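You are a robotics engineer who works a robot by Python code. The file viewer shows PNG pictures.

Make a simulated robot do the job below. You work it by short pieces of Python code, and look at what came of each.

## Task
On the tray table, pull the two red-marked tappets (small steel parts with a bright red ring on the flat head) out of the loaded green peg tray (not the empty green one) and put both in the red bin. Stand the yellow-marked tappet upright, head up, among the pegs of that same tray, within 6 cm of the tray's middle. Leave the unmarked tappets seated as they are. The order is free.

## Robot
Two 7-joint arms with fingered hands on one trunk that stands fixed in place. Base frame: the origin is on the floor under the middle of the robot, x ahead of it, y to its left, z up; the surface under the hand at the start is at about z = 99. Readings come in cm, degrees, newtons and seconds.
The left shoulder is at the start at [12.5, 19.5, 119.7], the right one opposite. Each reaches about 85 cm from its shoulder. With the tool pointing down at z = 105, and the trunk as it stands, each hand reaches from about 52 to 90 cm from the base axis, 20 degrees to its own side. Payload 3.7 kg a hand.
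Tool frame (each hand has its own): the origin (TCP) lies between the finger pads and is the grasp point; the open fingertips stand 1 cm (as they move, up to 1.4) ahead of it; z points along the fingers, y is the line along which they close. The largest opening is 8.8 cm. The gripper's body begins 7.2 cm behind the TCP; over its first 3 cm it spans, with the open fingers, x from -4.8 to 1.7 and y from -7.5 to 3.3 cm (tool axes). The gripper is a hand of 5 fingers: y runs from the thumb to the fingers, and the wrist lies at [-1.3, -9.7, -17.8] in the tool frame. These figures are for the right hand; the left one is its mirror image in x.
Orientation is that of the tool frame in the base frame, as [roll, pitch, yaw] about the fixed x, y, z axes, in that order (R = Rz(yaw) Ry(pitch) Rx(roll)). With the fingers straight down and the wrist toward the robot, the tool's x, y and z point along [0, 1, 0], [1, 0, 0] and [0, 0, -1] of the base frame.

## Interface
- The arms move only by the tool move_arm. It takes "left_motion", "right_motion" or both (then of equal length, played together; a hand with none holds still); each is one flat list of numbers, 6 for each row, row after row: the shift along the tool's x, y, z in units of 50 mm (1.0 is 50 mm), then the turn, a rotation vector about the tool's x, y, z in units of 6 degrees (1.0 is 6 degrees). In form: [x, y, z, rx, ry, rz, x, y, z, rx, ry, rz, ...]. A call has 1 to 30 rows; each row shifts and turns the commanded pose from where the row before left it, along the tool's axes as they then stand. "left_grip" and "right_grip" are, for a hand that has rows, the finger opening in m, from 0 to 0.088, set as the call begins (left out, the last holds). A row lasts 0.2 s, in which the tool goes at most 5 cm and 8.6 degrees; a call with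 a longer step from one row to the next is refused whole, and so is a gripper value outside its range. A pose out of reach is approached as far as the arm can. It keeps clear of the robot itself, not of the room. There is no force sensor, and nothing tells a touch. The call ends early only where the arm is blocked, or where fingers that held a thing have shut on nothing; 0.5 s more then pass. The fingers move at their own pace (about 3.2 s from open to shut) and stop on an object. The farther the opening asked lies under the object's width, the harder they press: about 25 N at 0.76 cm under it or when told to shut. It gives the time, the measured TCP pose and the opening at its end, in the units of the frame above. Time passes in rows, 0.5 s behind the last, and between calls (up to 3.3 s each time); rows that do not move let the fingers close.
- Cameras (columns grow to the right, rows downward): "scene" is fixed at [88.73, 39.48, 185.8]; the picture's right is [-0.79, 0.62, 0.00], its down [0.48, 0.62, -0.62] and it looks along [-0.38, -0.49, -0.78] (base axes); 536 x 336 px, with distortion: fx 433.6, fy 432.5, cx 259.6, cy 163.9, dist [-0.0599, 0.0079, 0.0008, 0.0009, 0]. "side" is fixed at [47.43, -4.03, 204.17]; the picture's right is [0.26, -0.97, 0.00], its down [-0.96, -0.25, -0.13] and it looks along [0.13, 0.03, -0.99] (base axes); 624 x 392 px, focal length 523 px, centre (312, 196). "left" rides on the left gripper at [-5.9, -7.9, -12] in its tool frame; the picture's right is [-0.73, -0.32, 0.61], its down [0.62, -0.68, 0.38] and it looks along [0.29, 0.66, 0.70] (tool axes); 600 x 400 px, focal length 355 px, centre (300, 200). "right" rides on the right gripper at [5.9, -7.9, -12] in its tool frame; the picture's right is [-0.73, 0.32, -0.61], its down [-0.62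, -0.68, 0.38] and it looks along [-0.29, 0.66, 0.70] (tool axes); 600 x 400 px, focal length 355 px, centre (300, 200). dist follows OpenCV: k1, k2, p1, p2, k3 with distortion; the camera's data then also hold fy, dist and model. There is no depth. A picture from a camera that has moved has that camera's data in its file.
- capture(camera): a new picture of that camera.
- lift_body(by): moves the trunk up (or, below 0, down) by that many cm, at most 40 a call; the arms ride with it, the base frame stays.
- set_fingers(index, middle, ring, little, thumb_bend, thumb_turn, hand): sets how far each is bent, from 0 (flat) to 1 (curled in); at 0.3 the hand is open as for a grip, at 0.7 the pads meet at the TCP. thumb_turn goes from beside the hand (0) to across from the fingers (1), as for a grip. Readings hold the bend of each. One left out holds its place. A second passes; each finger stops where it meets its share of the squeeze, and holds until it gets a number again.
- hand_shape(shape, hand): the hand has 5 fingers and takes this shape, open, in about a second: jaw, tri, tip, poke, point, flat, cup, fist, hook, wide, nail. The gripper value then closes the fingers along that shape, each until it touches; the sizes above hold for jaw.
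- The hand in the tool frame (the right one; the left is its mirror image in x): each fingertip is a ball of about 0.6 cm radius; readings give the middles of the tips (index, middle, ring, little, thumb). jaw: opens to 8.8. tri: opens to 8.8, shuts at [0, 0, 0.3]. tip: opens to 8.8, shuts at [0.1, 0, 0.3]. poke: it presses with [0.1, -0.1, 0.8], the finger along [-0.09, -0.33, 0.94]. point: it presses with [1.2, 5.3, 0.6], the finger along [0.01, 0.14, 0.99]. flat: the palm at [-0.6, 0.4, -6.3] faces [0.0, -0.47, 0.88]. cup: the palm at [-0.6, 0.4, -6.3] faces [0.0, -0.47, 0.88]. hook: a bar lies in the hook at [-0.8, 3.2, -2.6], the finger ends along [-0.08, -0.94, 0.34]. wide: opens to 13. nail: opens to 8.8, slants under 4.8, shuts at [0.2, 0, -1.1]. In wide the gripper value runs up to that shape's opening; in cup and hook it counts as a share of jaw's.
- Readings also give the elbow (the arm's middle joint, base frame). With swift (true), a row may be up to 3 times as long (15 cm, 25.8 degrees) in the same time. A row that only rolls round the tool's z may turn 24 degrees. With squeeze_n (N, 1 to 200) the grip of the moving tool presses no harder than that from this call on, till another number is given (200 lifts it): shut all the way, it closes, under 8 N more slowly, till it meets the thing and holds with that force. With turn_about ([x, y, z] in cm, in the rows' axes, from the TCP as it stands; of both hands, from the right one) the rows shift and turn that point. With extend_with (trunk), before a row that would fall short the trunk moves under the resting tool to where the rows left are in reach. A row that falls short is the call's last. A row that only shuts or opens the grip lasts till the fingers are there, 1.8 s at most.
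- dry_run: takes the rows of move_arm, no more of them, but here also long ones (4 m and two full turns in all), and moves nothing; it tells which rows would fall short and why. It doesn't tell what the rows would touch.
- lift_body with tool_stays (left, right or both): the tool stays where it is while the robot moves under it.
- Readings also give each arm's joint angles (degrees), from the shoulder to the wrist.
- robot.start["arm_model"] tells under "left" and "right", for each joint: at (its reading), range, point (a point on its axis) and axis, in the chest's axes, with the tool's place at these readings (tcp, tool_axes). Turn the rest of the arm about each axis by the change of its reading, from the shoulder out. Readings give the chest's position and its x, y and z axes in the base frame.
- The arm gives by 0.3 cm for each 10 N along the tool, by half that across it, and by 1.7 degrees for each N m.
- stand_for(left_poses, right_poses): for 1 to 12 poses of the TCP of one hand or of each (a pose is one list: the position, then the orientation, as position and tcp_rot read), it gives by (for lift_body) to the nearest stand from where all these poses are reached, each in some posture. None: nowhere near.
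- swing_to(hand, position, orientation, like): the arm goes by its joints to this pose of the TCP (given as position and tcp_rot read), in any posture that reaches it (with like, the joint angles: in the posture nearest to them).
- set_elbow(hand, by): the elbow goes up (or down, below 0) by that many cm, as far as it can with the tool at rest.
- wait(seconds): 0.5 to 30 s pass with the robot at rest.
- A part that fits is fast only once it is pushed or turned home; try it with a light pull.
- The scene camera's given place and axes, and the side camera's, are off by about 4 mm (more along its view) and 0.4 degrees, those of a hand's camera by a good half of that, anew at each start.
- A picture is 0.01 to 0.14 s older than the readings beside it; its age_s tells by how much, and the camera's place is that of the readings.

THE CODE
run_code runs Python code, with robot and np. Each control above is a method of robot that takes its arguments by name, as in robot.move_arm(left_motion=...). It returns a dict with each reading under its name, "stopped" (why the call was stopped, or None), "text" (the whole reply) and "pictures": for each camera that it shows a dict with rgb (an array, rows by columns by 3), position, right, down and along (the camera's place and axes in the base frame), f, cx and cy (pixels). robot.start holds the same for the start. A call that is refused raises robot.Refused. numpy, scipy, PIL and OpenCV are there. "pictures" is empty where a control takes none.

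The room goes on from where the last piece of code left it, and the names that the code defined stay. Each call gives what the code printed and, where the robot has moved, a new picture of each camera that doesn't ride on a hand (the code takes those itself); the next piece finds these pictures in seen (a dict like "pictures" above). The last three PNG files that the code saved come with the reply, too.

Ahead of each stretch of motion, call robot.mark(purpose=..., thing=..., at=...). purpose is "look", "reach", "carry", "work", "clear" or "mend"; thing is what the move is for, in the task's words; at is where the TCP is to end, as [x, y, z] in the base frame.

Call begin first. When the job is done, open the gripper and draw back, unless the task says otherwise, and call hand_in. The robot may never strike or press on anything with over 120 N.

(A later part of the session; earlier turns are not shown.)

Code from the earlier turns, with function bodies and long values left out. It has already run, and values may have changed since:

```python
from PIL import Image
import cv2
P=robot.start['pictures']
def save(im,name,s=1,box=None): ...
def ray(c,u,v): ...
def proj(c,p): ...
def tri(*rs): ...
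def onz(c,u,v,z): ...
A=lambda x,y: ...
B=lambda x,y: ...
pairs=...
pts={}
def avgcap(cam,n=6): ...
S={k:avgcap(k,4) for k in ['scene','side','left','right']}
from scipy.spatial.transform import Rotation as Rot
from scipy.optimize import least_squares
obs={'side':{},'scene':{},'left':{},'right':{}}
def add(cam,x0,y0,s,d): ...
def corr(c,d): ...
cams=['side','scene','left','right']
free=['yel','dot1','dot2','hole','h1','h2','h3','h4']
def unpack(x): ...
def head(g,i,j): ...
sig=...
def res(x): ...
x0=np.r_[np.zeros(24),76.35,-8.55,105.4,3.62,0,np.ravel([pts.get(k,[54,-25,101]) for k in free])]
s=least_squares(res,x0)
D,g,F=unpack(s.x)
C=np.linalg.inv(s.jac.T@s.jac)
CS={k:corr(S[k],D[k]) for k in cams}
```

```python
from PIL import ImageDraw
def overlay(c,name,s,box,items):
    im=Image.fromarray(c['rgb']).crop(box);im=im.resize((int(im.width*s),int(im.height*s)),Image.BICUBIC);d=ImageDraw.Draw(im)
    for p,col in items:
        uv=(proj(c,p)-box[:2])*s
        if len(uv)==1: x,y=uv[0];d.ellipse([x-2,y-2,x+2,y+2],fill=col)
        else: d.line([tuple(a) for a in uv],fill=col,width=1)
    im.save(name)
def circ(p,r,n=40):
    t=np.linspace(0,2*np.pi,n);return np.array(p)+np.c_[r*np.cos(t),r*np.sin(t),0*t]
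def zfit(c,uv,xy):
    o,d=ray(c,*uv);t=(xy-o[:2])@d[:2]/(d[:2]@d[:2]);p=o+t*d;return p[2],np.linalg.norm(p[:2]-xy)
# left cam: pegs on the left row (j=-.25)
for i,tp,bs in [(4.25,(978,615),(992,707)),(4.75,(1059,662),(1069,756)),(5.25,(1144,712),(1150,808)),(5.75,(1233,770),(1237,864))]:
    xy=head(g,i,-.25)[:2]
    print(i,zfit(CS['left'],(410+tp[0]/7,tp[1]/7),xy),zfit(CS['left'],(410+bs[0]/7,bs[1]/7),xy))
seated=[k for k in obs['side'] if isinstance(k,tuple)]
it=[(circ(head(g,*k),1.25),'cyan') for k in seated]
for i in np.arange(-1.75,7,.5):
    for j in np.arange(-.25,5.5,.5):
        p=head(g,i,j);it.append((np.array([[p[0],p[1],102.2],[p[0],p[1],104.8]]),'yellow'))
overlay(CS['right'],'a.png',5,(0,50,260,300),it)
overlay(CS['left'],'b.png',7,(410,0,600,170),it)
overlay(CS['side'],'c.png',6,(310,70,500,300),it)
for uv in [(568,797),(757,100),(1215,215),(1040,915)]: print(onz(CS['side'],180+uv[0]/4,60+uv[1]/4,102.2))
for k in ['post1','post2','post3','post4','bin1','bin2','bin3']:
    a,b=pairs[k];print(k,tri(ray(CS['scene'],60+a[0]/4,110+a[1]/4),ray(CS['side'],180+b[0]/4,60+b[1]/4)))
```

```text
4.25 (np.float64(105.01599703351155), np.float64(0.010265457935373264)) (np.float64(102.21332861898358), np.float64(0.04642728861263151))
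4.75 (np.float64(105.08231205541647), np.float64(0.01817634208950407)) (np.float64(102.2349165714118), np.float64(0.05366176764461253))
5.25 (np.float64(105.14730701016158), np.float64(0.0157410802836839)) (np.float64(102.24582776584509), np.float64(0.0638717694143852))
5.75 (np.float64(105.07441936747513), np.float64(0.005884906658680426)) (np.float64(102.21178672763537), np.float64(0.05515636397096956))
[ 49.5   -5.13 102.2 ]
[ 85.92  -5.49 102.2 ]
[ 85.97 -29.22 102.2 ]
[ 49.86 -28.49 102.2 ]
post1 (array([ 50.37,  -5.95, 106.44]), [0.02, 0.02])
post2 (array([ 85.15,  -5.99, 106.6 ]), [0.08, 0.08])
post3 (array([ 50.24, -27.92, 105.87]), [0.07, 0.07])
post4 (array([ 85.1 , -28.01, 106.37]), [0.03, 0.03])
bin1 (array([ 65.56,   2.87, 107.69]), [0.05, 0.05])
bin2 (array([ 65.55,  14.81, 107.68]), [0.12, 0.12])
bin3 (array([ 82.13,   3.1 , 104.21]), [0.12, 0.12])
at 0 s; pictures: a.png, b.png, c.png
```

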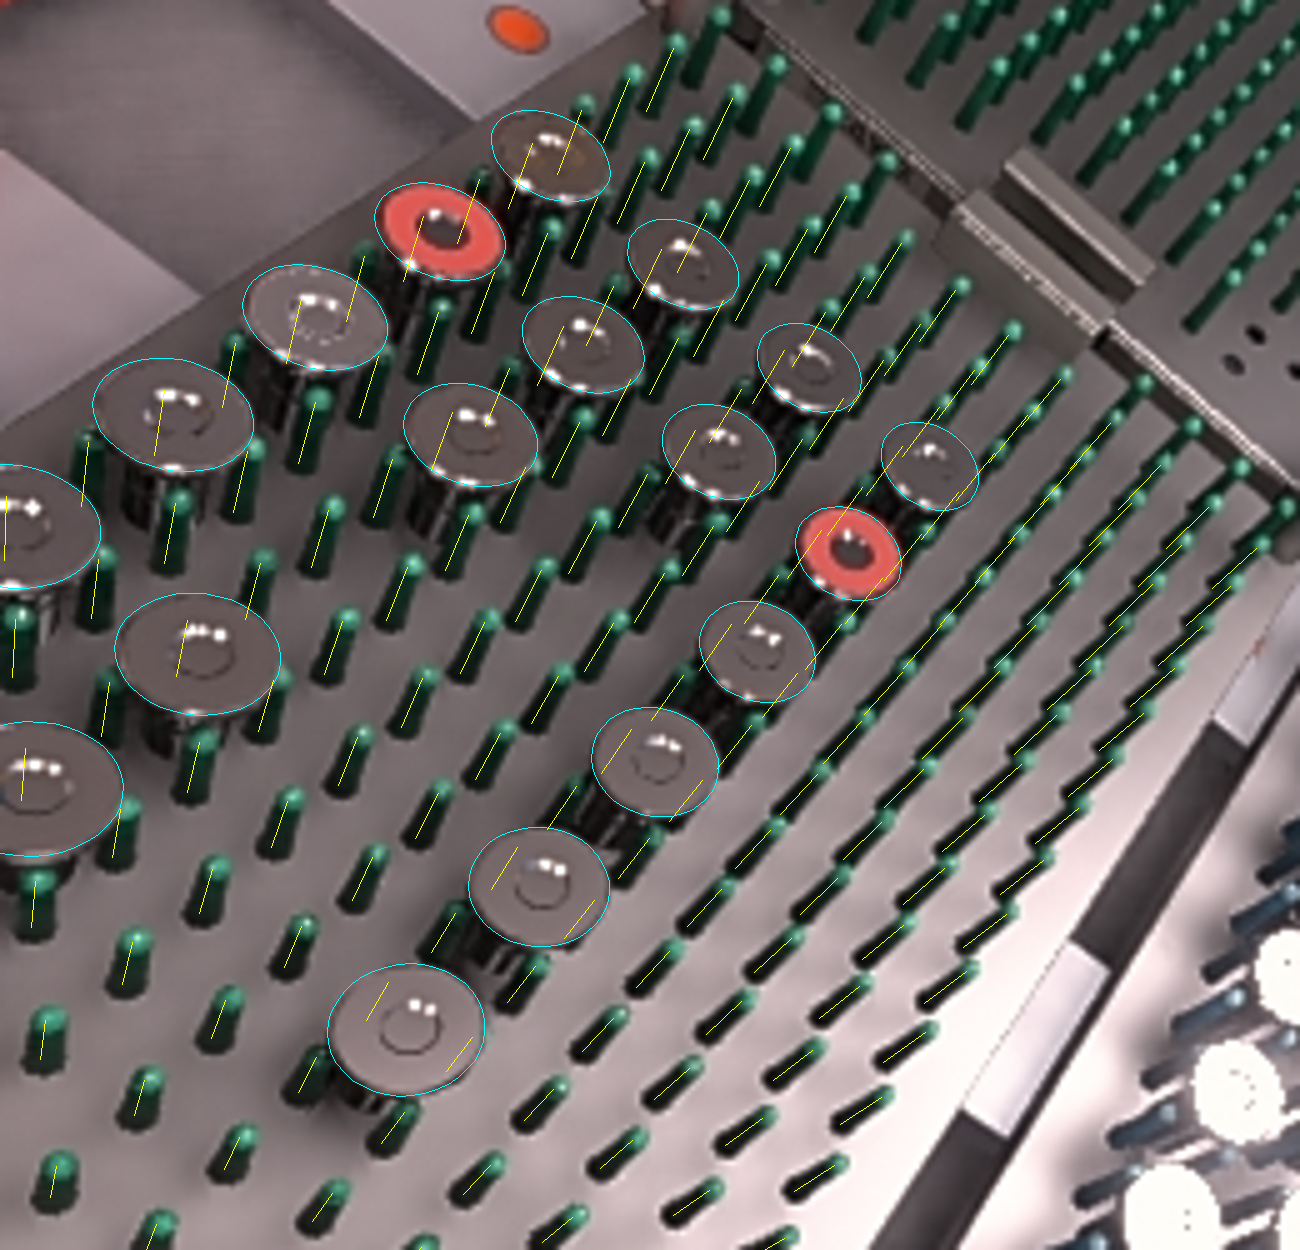

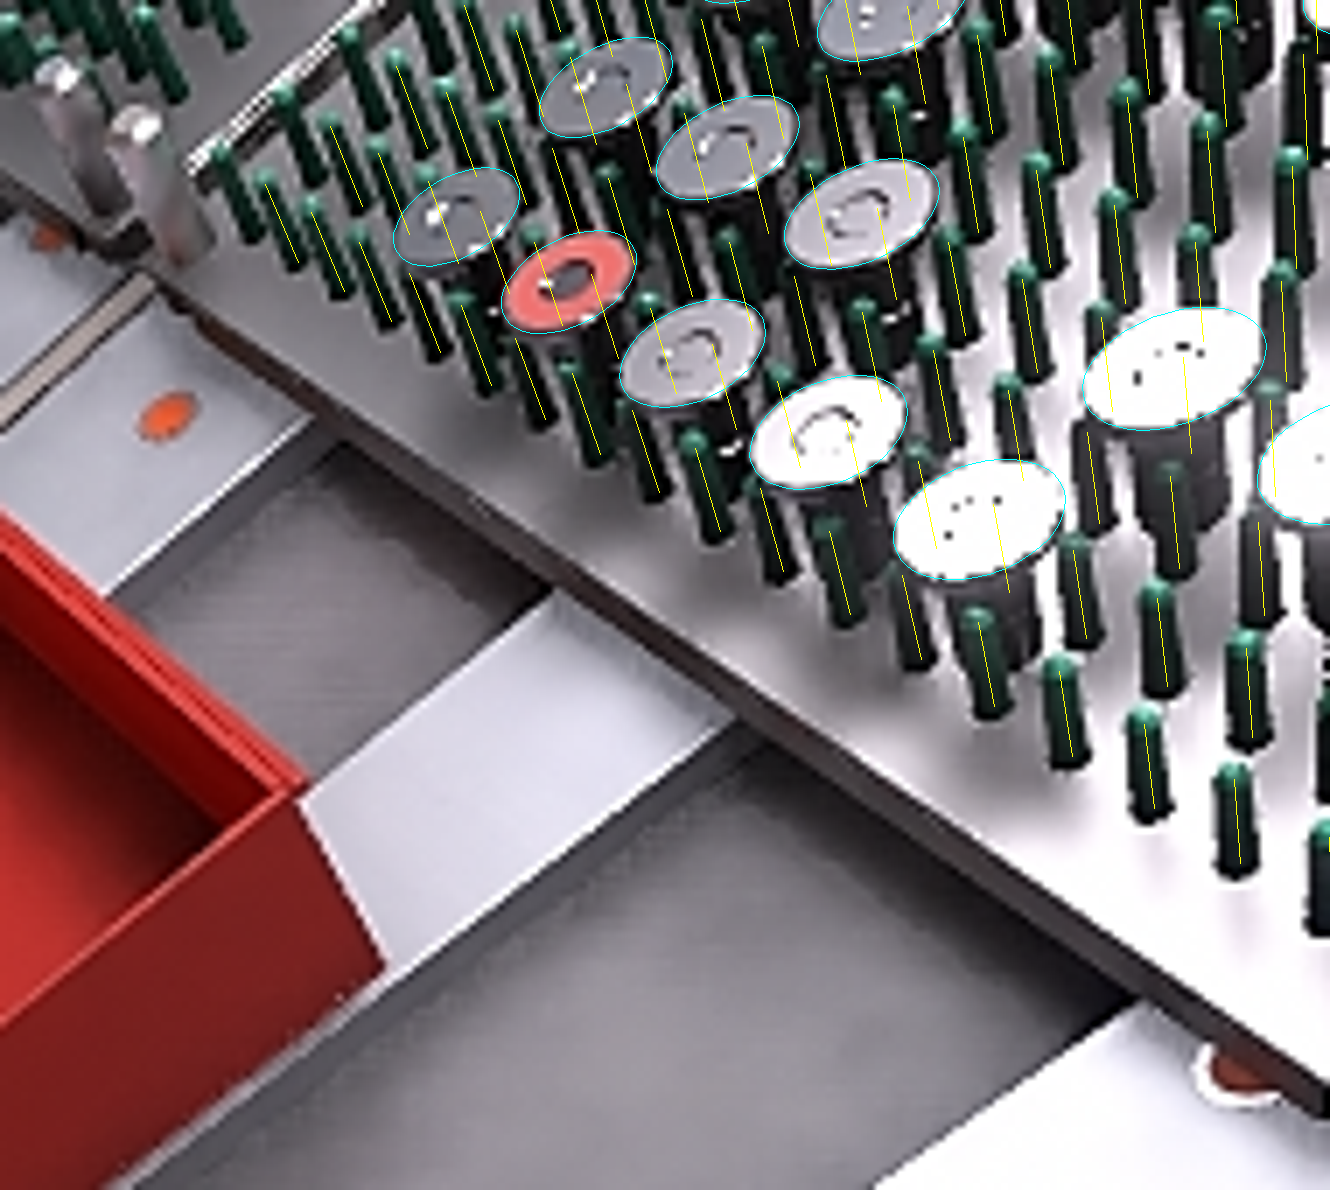

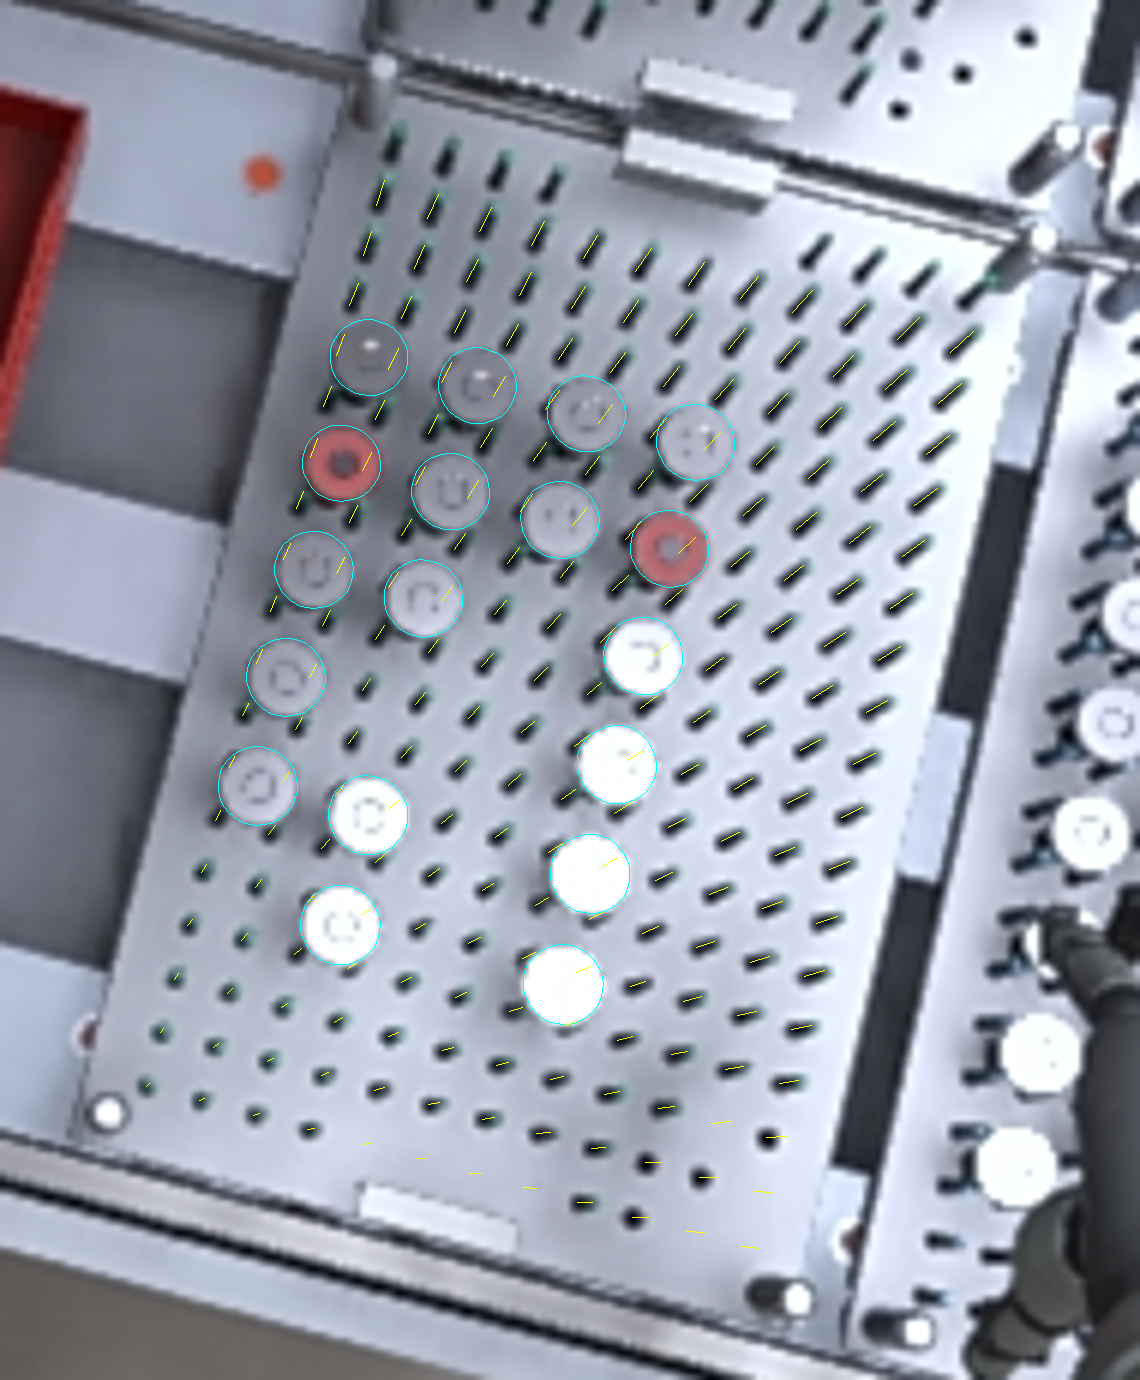

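```python
from scipy.spatial.transform import Slerp
from scipy.interpolate import PchipInterpolator
last=robot.start
def Rm(rpy): return Rot.from_euler('xyz',rpy,degrees=True)
def pose(h,r=None):
    r=r or last;return np.array(r[h+'_position'],float),Rm(r[h+'_tcp_rot'])
def down(yaw): return Rm([180,0,yaw])
def rows_from(p,R,ps,Rs):
    out=[]
    for q,Q in zip(ps,Rs):
        out+=list(R.inv().apply(np.array(q)-p)/5)+list(np.degrees((R.inv()*Q).as_rotvec())/6);p,R=np.array(q,float),Q
    return [float(v) for v in out]
def path(p0,R0,wps,R1,n,rad=4.,rspan=(0,1),ease=.6):
    W=[np.array(p0,float)]+[np.array(w,float) for w in wps];Q=[W[0]]
    for a,b,c in zip(W,W[1:],W[2:]):
        la,lc=np.linalg.norm(a-b),np.linalg.norm(c-b)
        u=b+(a-b)/la*min(rad,la/2);v=b+(c-b)/lc*min(rad,lc/2)
        Q+=[(1-t)**2*u+2*t*(1-t)*b+t*t*v for t in np.linspace(0,1,15)]
    Q=np.array(Q+[W[-1]]);L=np.r_[0,np.cumsum(np.linalg.norm(np.diff(Q,axis=0),axis=1)+1e-9)]
    t=np.arange(1,n+1)/n;s=(1-ease)*t+ease*(3*t*t-2*t**3)
    ps=np.array([np.interp(s*L[-1],L,Q[:,k]) for k in range(3)]).T
    sl=Slerp([0,1],Rot.concatenate([R0,R1]))
    return ps,[sl(float(np.clip((a-rspan[0])/(rspan[1]-rspan[0]),0,1))) for a in s]
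def plan(h,wps,R1,n,**k):
    p,R=pose(h);ps,Rs=path(p,R,wps,R1 if R1 is not None else R,n,**k);return rows_from(p,R,ps,Rs)
def show(h):
    print(last['t'],last['stopped'],*[f"\n {k}: {last[h+'_'+k]}" for k in ['position','tcp_rot','finger_gap','fingertips','bend','joint angles','elbow']],last['chest position'])
def go(h,wps,R1,n,grip=None,sq=None,**k):
    global last
    a={h+'_motion':plan(h,wps,R1,n,**k)}
    if grip is not None:a[h+'_grip']=grip
    if sq is not None:a['squeeze_n']=sq
    last=robot.move_arm(**a);show(h);return last
red1,red2,seat=head(g,1,0),head(g,1,3),head(g,3,2);print(red1,red2,seat)
Z=np.array([0,0,1.])
p,R=pose('right')
W=[red2+6*Z,red2+.3*Z,red2+8*Z,[75,9,114],[75,9,105.6],[75,9,112],red1+6*Z,red1+.3*Z,red1+8*Z,[71,9,114],[71,9,105.6]]
print(robot.dry_run(right_motion=rows_from(p,R,W,[down(135)]*len(W)))['text'])
p,R=pose('left');Y=F['yel']
for y1,y2 in [(90,90),(90,45),(75,75)]:
    W=[Y+7*Z,Y+.3*Z,Y+12*Z,seat+8*Z,seat+.3*Z]
    print(y1,y2,robot.dry_run(left_motion=rows_from(p,R,W,[down(y1)]*3+[down(y2)]*2))['text'])
def ball(c,p,r):
    d=p-c['position'];d/=np.linalg.norm(d);a=np.cross(d,[0,0,1.]);a/=np.linalg.norm(a);b=np.cross(d,a)
    t=np.linspace(0,2*np.pi,40)[:,None];return p+r*(a*np.cos(t)+b*np.sin(t))
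def tips(h,r=None):
    r=r or last;p,R=pose(h,r);return p+R.apply(np.array(r[h+'_fingertips']))
overlay(CS['right'],'a.png',4,(180,100,480,400),[(ball(CS['right'],t,.6),'cyan') for t in tips('right')])
overlay(CS['left'],'b.png',4,(130,100,430,400),[(ball(CS['left'],t,.6),'cyan') for t in tips('left')])
```

```text
[ 72.3   -8.   106.06] [ 72.27 -18.78 106.06] [ 65.09 -15.17 106.06]
right hand would fall short: row 1, 2, 3, 4, 5, 6, 7, 8, 9, 10 (row 1: joint 7 at its end (1 is at the shoulder); short by 7.7 cm and 12.0 degrees; another posture of the arm reaches the last pose; with extend_with the robot looks for a place from which the rows are in reach)
right fingertips at the last pose, as now bent (base frame): [[74.1, 12.8, 105.3], [75.2, 11.8, 105.2], [76.2, 10.8, 105.5], [77.0, 9.8, 107.1], [67.5, 5.4, 105.4]]
90 90 every row is in reach
left fingertips at the last pose, as now bent (base frame): [[70.0, -15.6, 106.1], [70.1, -14.2, 106.0], [70.1, -12.8, 106.3], [69.9, -11.5, 107.9], [60.1, -15.1, 106.2]]
90 45 every row is in reach
left fingertips at the last pose, as now bent (base frame): [[68.2, -18.9, 106.1], [69.3, -18.0, 106.0], [70.3, -17.0, 106.3], [71.1, -15.9, 107.9], [61.6, -11.5, 106.2]]
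75 75 every row is in reach
left fingertips at the last pose, as now bent (base frame): [[69.7, -16.8, 106.1], [70.2, -15.5, 106.0], [70.5, -14.1, 106.3], [70.7, -12.8, 107.9], [60.3, -13.8, 106.2]]
at 0 s; pictures: scene, side, a.png, b.png
```

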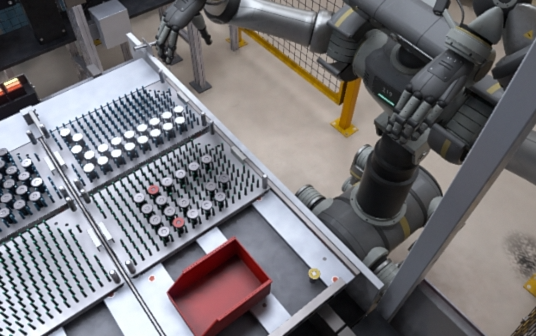

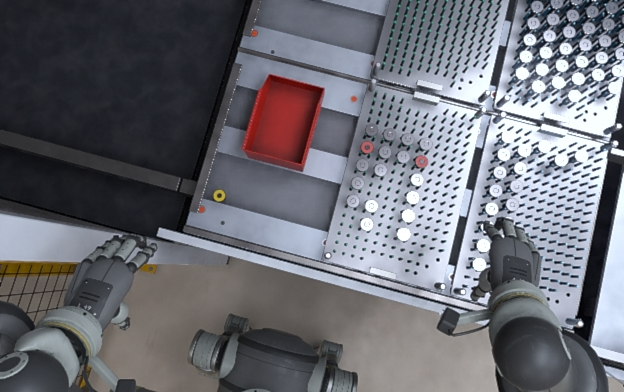

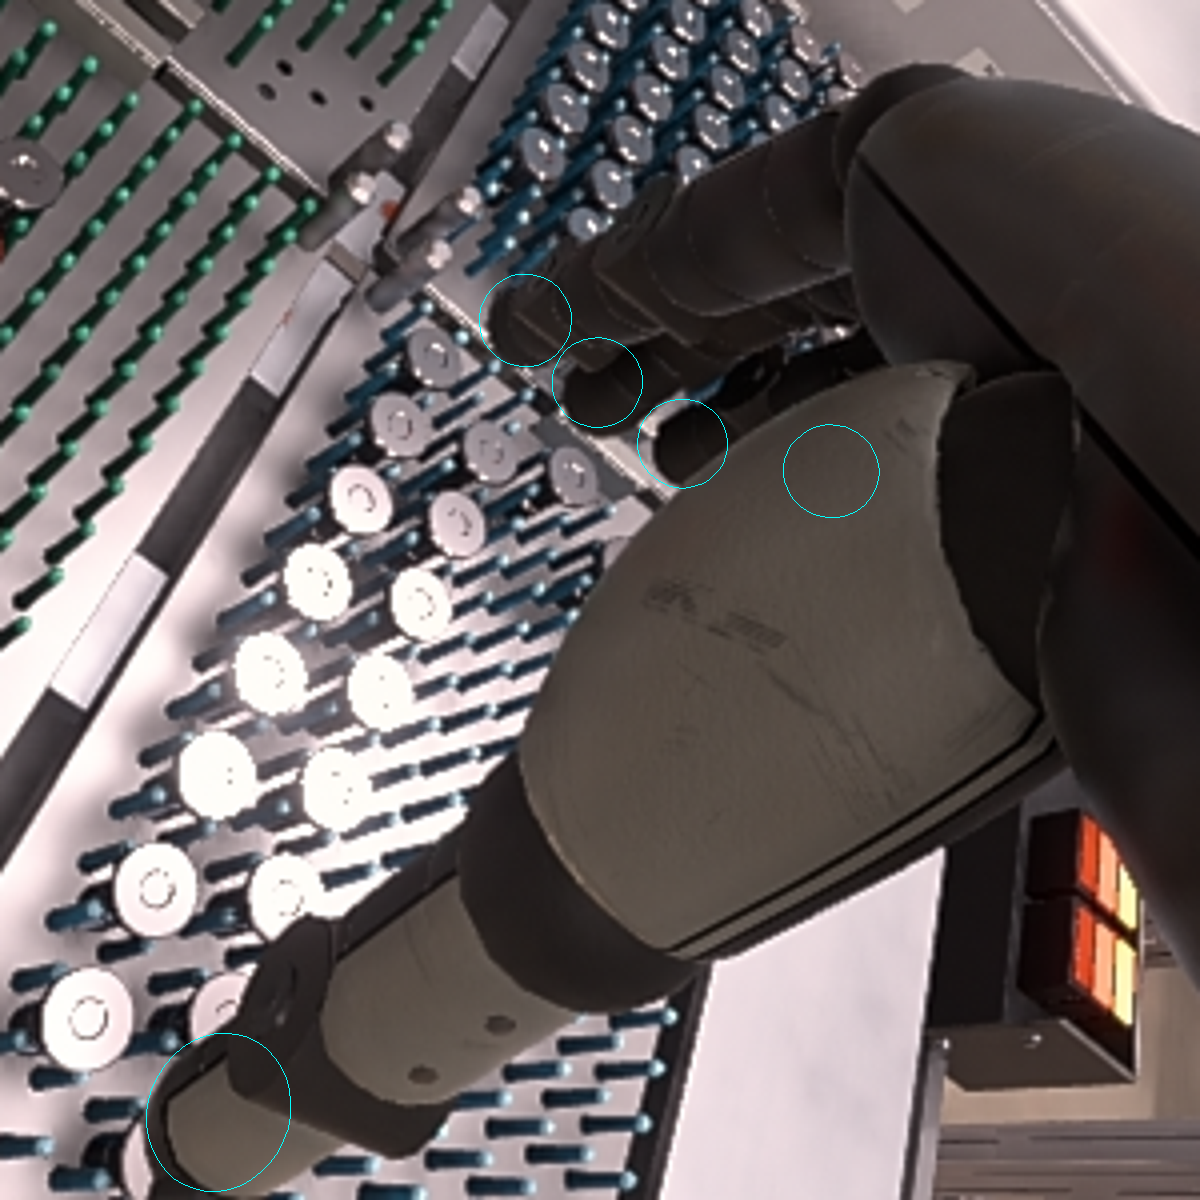

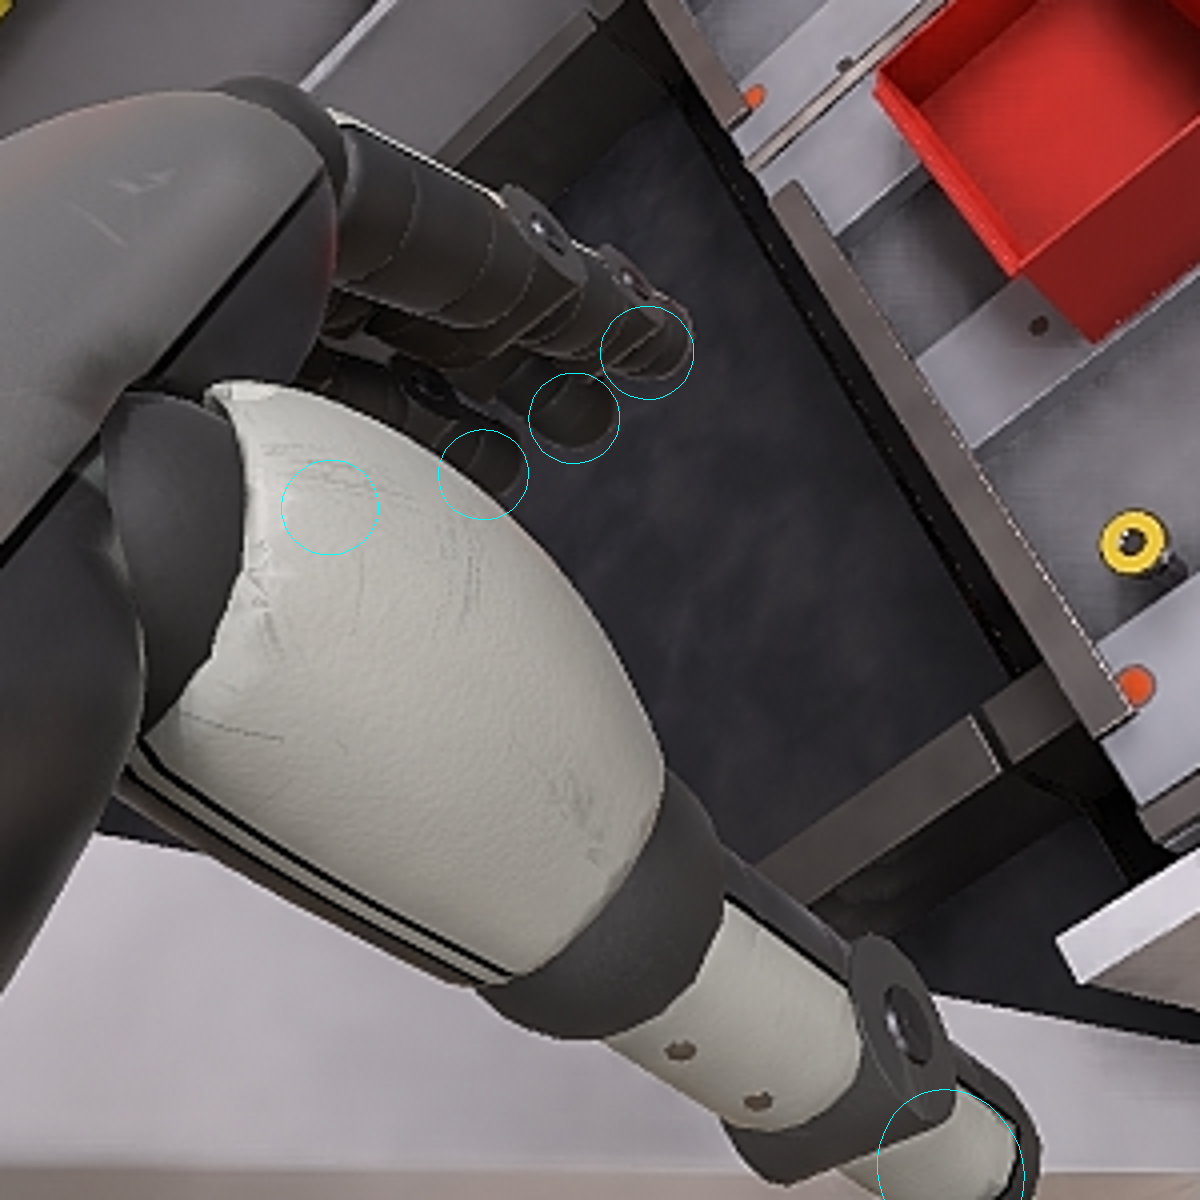

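```python
W=[red2+6*Z,red2+.3*Z,red2+8*Z,[75,9,114],[75,9,105.6],[75,9,112],red1+6*Z,red1+.3*Z,red1+8*Z,[71,9,114],[71,9,105.6]]
for h in ['right','left']:
    p,R=pose(h)
    print(h,robot.dry_run(**{h+'_motion':rows_from(p,R,W,[down(45)]*len(W))})['text'])
p,R=pose('left')
W2=[Y+7*Z,Y+.3*Z,Y+12*Z,seat+8*Z,seat+.3*Z,seat+4*Z]+W
print(robot.dry_run(left_motion=rows_from(p,R,W2,[down(45)]*len(W2)))['text'])
W2=W+[[71,9,112],Y+9*Z,Y+.3*Z,Y+12*Z,seat+8*Z,seat+.3*Z,seat+4*Z]
r=robot.dry_run(left_motion=rows_from(p,R,W2,[down(45)]*len(W2)));print(r['text']);print(r.keys())
```

```text
right right hand would fall short: row 4, 5, 6 (row 4: joint 2 at its end (1 is at the shoulder); short by 2.6 cm and 0.0 degrees; another posture of the arm reaches the last pose; with extend_with the robot looks for a place from which the rows are in reach)
right fingertips at the last pose, as now bent (base frame): [[74.8, 5.8, 105.3], [73.9, 4.8, 105.2], [72.9, 3.8, 105.5], [71.9, 3.0, 107.1], [67.5, 12.5, 105.4]]
left every row is in reach
left fingertips at the last pose, as now bent (base frame): [[74.1, 5.3, 105.4], [75.2, 6.2, 105.3], [76.2, 7.2, 105.6], [77.0, 8.3, 107.2], [67.5, 12.6, 105.5]]
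every row is in reach
left fingertips at the last pose, as now bent (base frame): [[74.1, 5.3, 105.4], [75.2, 6.2, 105.3], [76.2, 7.2, 105.6], [77.0, 8.3, 107.2], [67.5, 12.6, 105.5]]
every row is in reach
left fingertips at the last pose, as now bent (base frame): [[68.2, -18.9, 109.8], [69.3, -18.0, 109.7], [70.3, -17.0, 110.0], [71.1, -15.9, 111.6], [61.6, -11.5, 109.9]]
dict_keys(['stopped', 'text', 'every row is in reach', 'left fingertips at the last pose, as now bent (base frame)', 'pictures'])
at 0 s; pictures: scene, side
```

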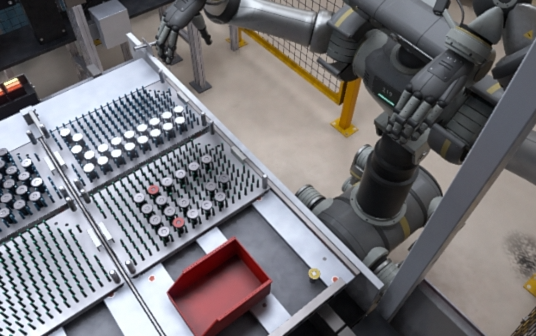

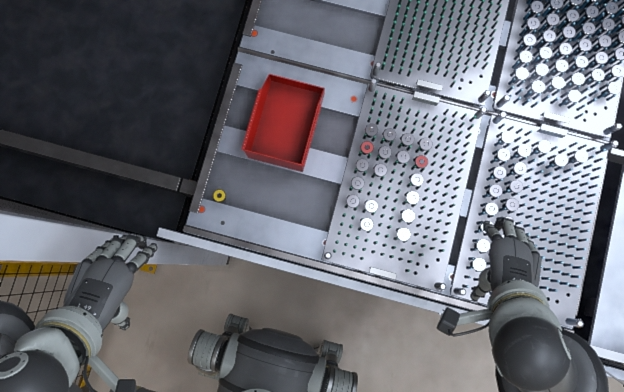

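```python
robot.mark(purpose='reach',thing='first red-marked tappet',at=[float(v) for v in red1+.3*Z])
last=robot.hand_shape(shape='tip',hand='left');show('left')
go('left',[red1+[-1.5,1.2,11],red1+4*Z],down(45),18,grip=0.038,rad=6)
L1=avgcap('left',3);L1r=last
def hv(c,name='a.png',s=2,box=(0,0,600,400),extra=[],d=None):
    cc=corr(c,D['left'] if d is None else d)
    overlay(cc,name,s,box,[(ball(cc,t,.6),'lime') for t in tips('left')]+[(circ(head(g,*k),1.25),'cyan') for k in seated]+extra)
hv(L1);hv(L1,'b.png',4,(220,130,560,400))
```

```text
0.9 None 
 position: [39.57, 17.17, 137.39] 
 tcp_rot: [-180.0, 0.1, 90.1] 
 finger_gap: 8.79 
 fingertips: [[-0.15, 4.91, 0.27], [0.73, -0.32, -3.45], [2.11, -0.54, -4.17], [3.12, -0.82, -4.67], [0.04, -4.97, 0.08]] 
 bend: [0.31, 0.9, 0.92, 0.92, 0.33, 0.97] 
 joint angles: [148.2, 50.0, -64.7, 114.9, 108.0, -115.2, 70.0] 
 elbow: [28.64, 43.21, 136.97] [10.49, 0.05, 120.2]
3.4 stopped in row 7 (left hand): the arm was blocked; the commanded pose is now the measured one 
 position: [45.4, 11.39, 132.82] 
 tcp_rot: [179.1, -0.6, 80.6] 
 finger_gap: 1.94 
 fingertips: [[-0.23, 0.4, -0.03], [0.67, -0.24, -4.81], [2.14, -0.58, -5.28], [3.07, -0.61, -5.83], [-0.23, -0.34, -0.18]] 
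 bend: [0.72, 0.99, 1.0, 1.0, 0.63, 1.0] 
 joint angles: [141.3, 45.1, -70.8, 116.4, 99.8, -101.9, 65.0] 
 elbow: [32.14, 41.11, 136.07] [10.49, -0.1, 120.28]
at 4 s; pictures: scene, side, a.png, b.png
```

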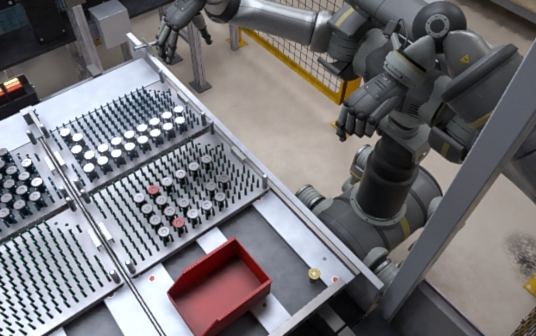

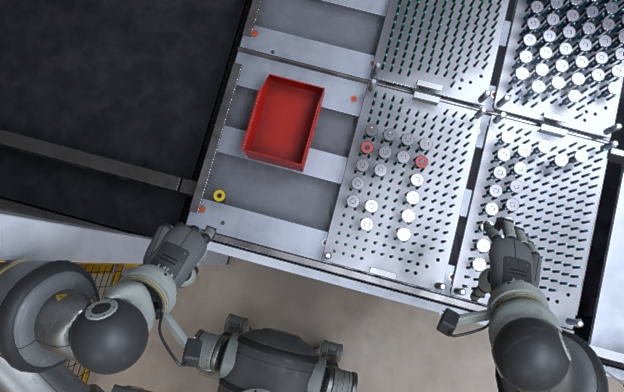

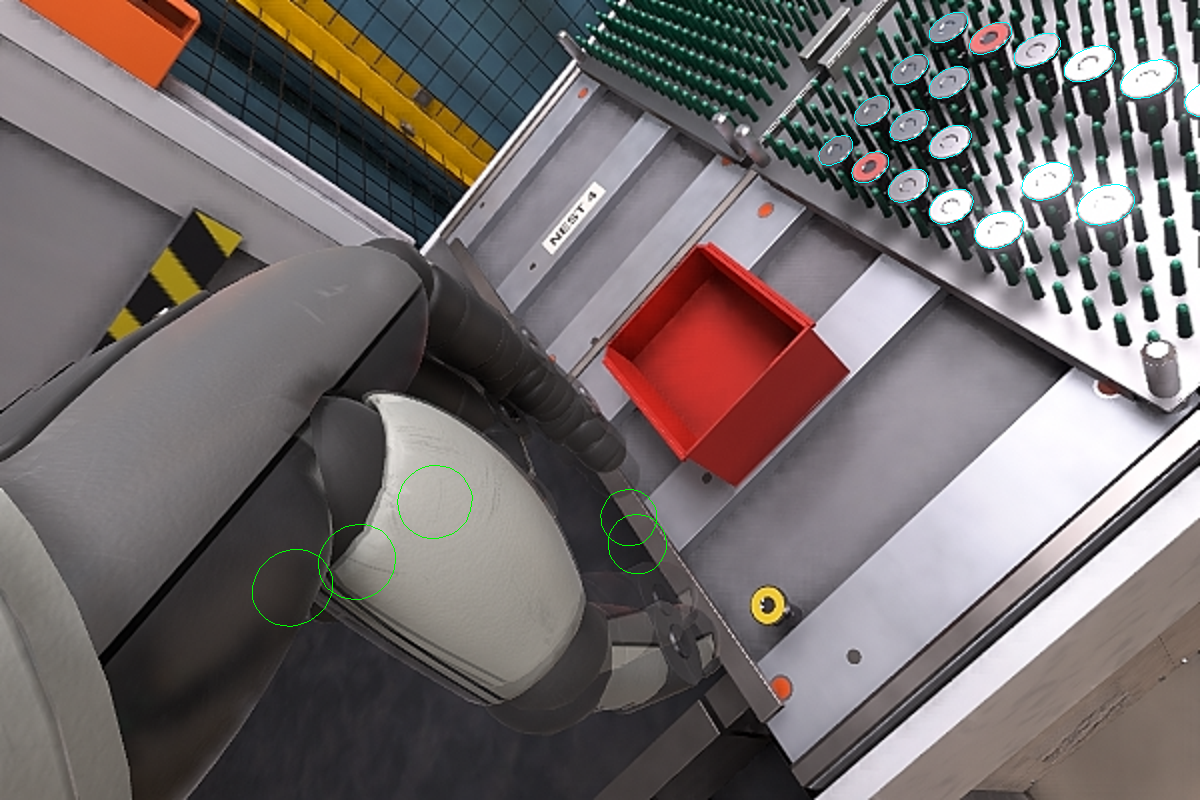

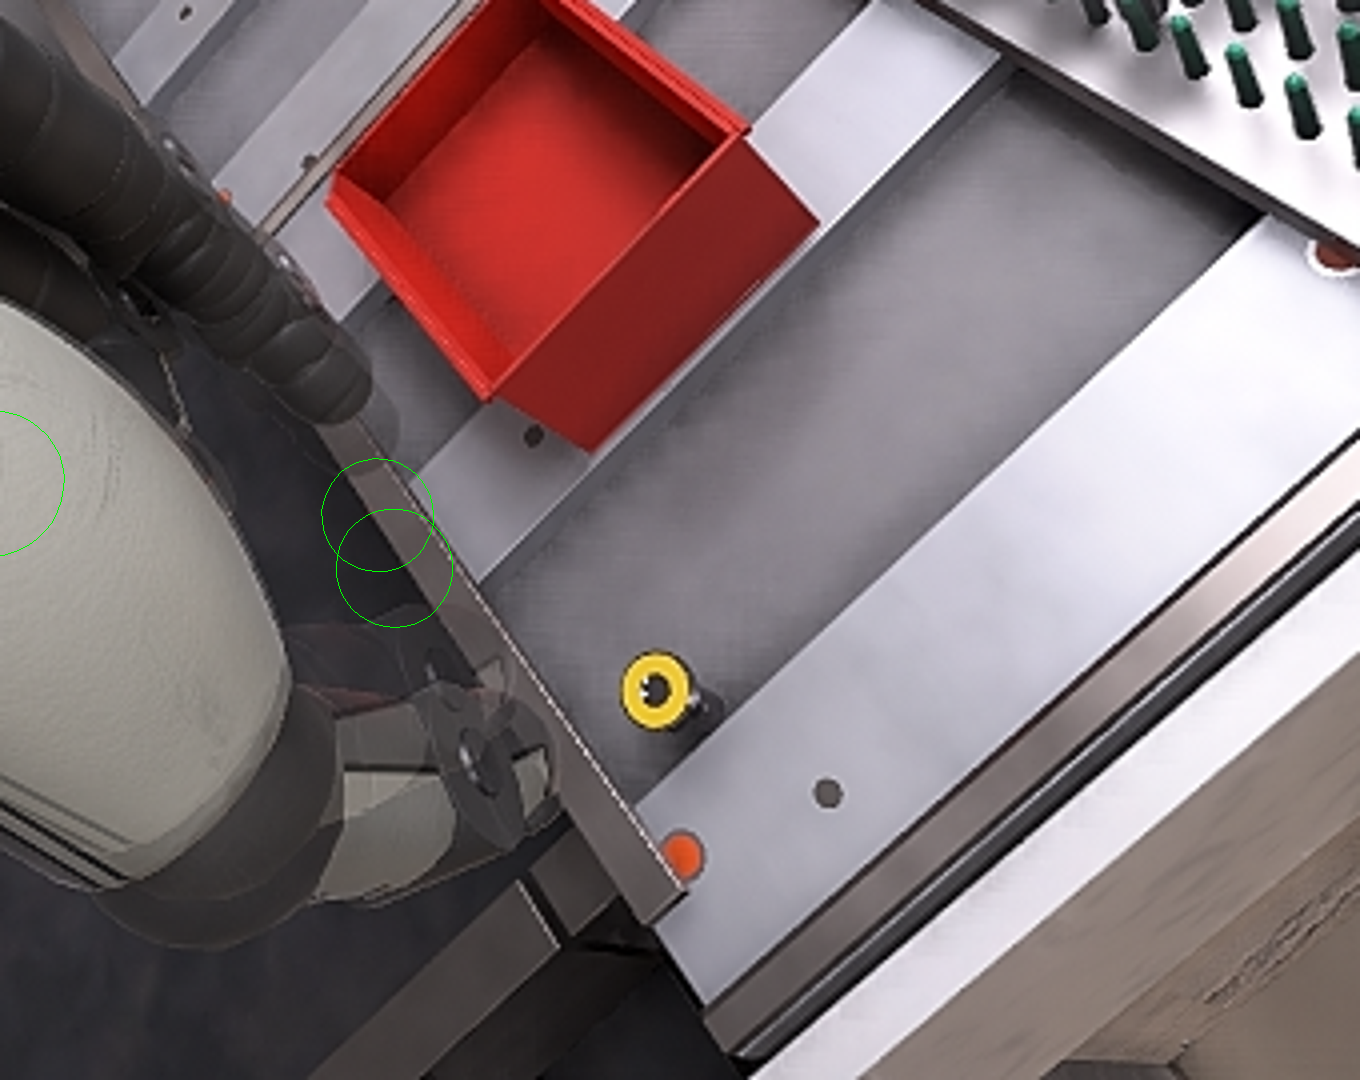

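```python
print(last['text'])
r=robot.capture(camera='side');print(r['text'])
save(r['pictures']['side']['rgb'],'a.png',4,(0,150,300,392))
save(seen['scene']['rgb'],'b.png',4,(280,0,536,336))
save(S['side']['rgb'],'c.png',4,(0,150,300,392))
```

```text
t: 3.4
left_position: [45.4, 11.39, 132.82]
left_tcp_rot: [179.1, -0.6, 80.6]
left_finger_gap: 1.94
left_shape: tip
left_bend: [0.72, 0.99, 1.0, 1.0, 0.63, 1.0]
left_fingertips: [[-0.23, 0.4, -0.03], [0.67, -0.24, -4.81], [2.14, -0.58, -5.28], [3.07, -0.61, -5.83], [-0.23, -0.34, -0.18]]
left_joint angles: [141.3, 45.1, -70.8, 116.4, 99.8, -101.9, 65.0]
left_elbow: [32.14, 41.11, 136.07]
right_position: [54.42, -26.22, 131.15]
right_tcp_rot: [179.9, 0.0, 90.1]
right_finger_gap: 8.79
right_shape: jaw
right_bend: [0.3, 0.3, 0.3, 0.3, 0.3, 0.97]
right_fingertips: [[0.47, 4.89, 0.18], [-0.89, 5.0, 0.26], [-2.3, 4.94, 0.0], [-3.6, 4.79, -1.51], [0.0, -5.03, 0.07]]
right_joint angles: [113.4, 51.7, -45.0, 103.6, -102.6, 114.9, -137.7]
right_elbow: [33.82, -44.07, 125.29]
left joints allow a turn about the tool's z of: [140.0, -70.0]
trunk travel left (down, up): [-21.8, 19.8]
chest position: [10.49, -0.1, 120.28]
chest axes: [[0.9685, -0.0001, -0.2491], [0.0, 1.0, -0.0002], [0.2491, 0.0002, 0.9685]]
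stopped in row 7 (left hand): the arm was blocked; the commanded pose is now the measured one
taken
at 4 s; pictures: a.png, b.png, c.png
```

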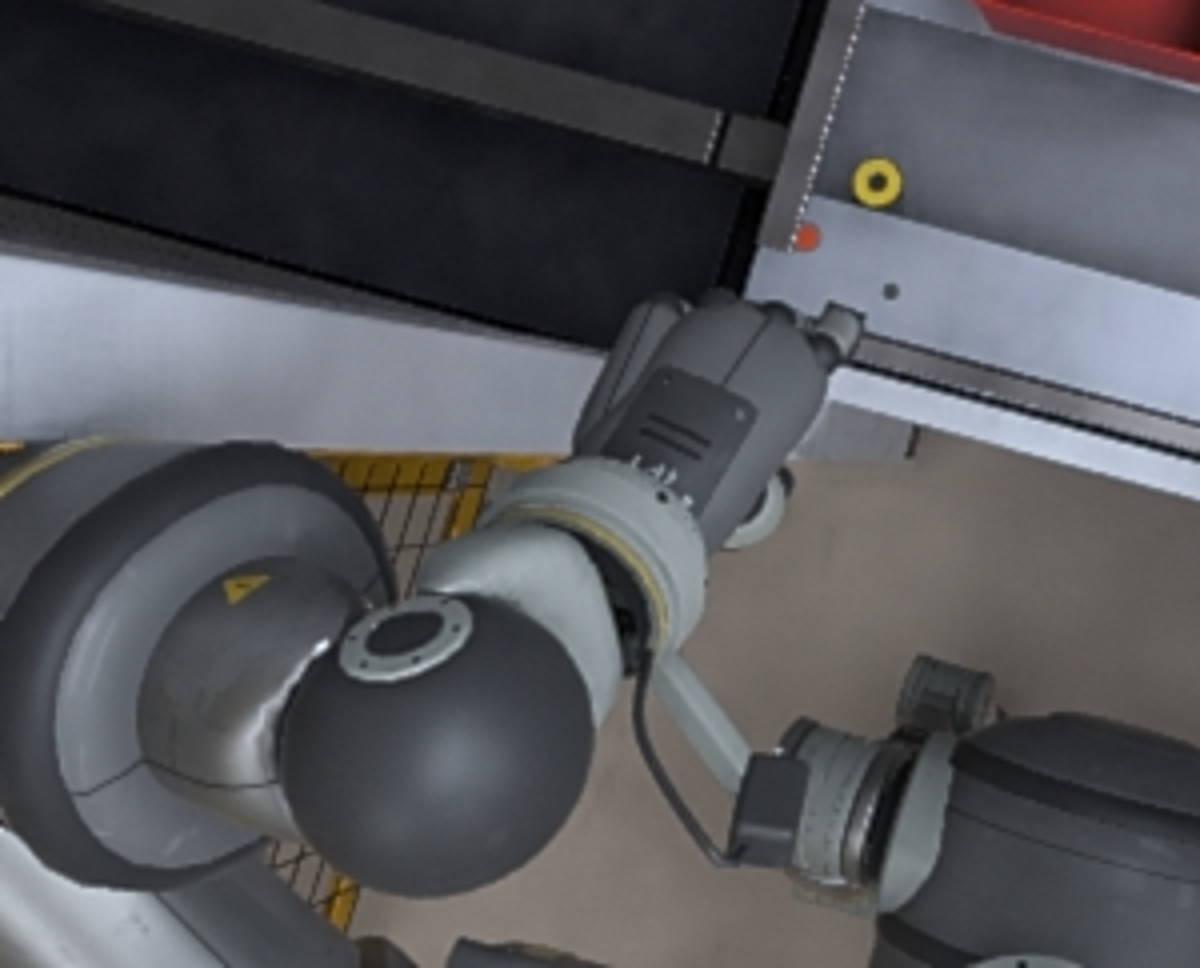

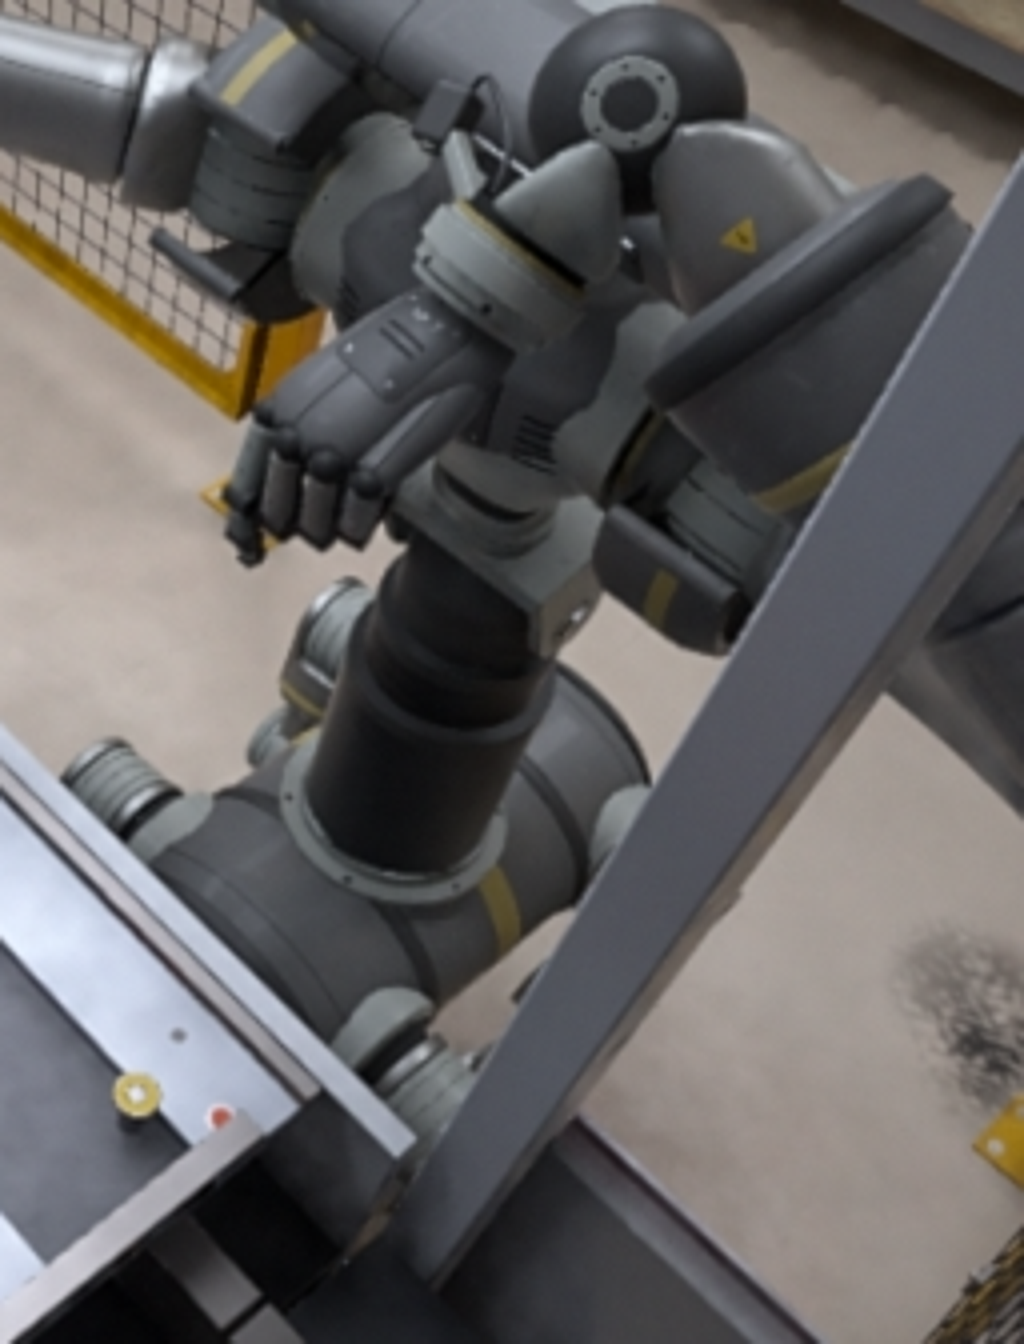

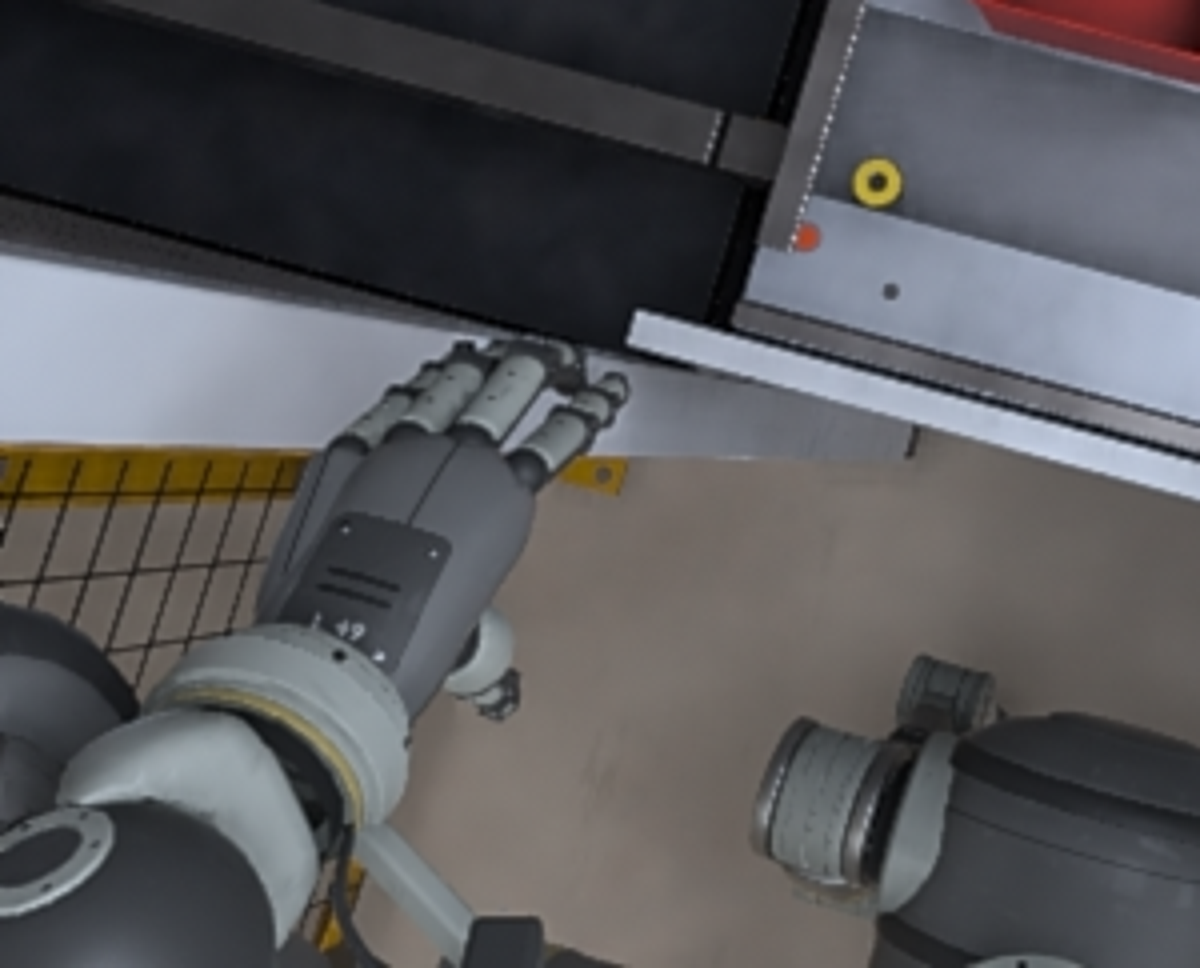

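```python
def az(c,uv):
    o,d=ray(c,*uv);return o[:2],d[:2]/np.linalg.norm(d[:2])
def isect(a,b):
    t=np.linalg.solve(np.c_[a[1],-b[1]],b[0]-a[0]);return a[0]+t[0]*a[1]
sd=lambda x,y:az(CS['side'],(x/4,150+y/4));sc=lambda x,y:az(CS['scene'],(280+x/4,y/4))
print(sd(0,443),sd(900,458),sd(0,255),sd(600,352),sd(0,243))
print(sc(1024,150),sc(650,790),sc(1024,445),sc(430,1280),sc(1024,490),sc(735,900))
c1=isect(sd(0,255),sc(1024,150));print('xmax,ymin',c1)
o,d=sd(0,443);print('xmin',o+d*(c1[1]-o[1])/d[1])
o,d=sc(1024,445);print('ymax',o+d*(c1[0]-o[0])/d[0])
AM=robot.start['arm_model']
def fk(h,q,r=None):
    r=r or last;m=AM[h];R=np.eye(3);t=np.zeros(3);J=[]
    for k in range(7):
        p=np.array(m['point'][k]);a=np.array(m['axis'][k]);J.append(R@p+t)
        Q=Rot.from_rotvec(a/np.linalg.norm(a)*np.radians(q[k]-m['at'][k])).as_matrix()
        t=R@(p-Q@p)+t;R=R@Q
    Cx=np.array(r['chest axes']).T;c=np.array(r['chest position'])
    return c+np.array(J)@Cx.T,c+Cx@(R@m['tcp']+t),Rot.from_matrix(Cx@R@np.array(m['tool_axes']).T)
for h in ['left','right']:
    J,p,R=fk(h,last[h+'_joint angles']);print(J,p,R.as_euler('xyz',degrees=True))
L1=avgcap('left',3);hv(L1)
```

```text
(array([47.48, -3.94]), array([-0.23,  0.97])) (array([47.48, -3.94]), array([-0.22,  0.98])) (array([47.48, -3.94]), array([-0.09,  1.  ])) (array([47.48, -3.94]), array([-0.08,  1.  ])) (array([47.48, -3.94]), array([-0.08,  1.  ]))
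(array([88.34, 39.43]), array([-0.97, -0.24])) (array([88.34, 39.43]), array([-0.97, -0.24])) (array([88.34, 39.43]), array([-0.99, -0.16])) (array([88.34, 39.43]), array([-0.99, -0.16])) (array([88.34, 39.43]), array([-0.99, -0.15])) (array([88.34, 39.43]), array([-0.99, -0.14]))
xmax,ymin [44.56 28.43]
xmin [39.67 28.43]
ymax [44.56 32.3 ]
[[ 12.43  12.4  119.78]
 [ 12.43  19.4  119.78]
 [ 18.06  26.47 124.  ]
 [ 32.23  40.97 135.87]
 [ 34.7   33.03 141.89]
 [ 35.78  13.97 150.39]
 [ 39.12  13.46 146.05]] [ 45.41  11.29 132.74] [179.18  -0.61  80.56]
[[ 12.43 -12.6  119.78]
 [ 12.43 -19.6  119.79]
 [ 18.54 -27.43 120.76]
 [ 34.12 -44.4  125.36]
 [ 38.97 -40.38 133.48]
 [ 44.85 -27.62 148.94]
 [ 48.17 -27.62 144.55]] [ 54.56 -26.36 131.16] [179.96   0.01  90.03]
at 4 s; pictures: a.png
```

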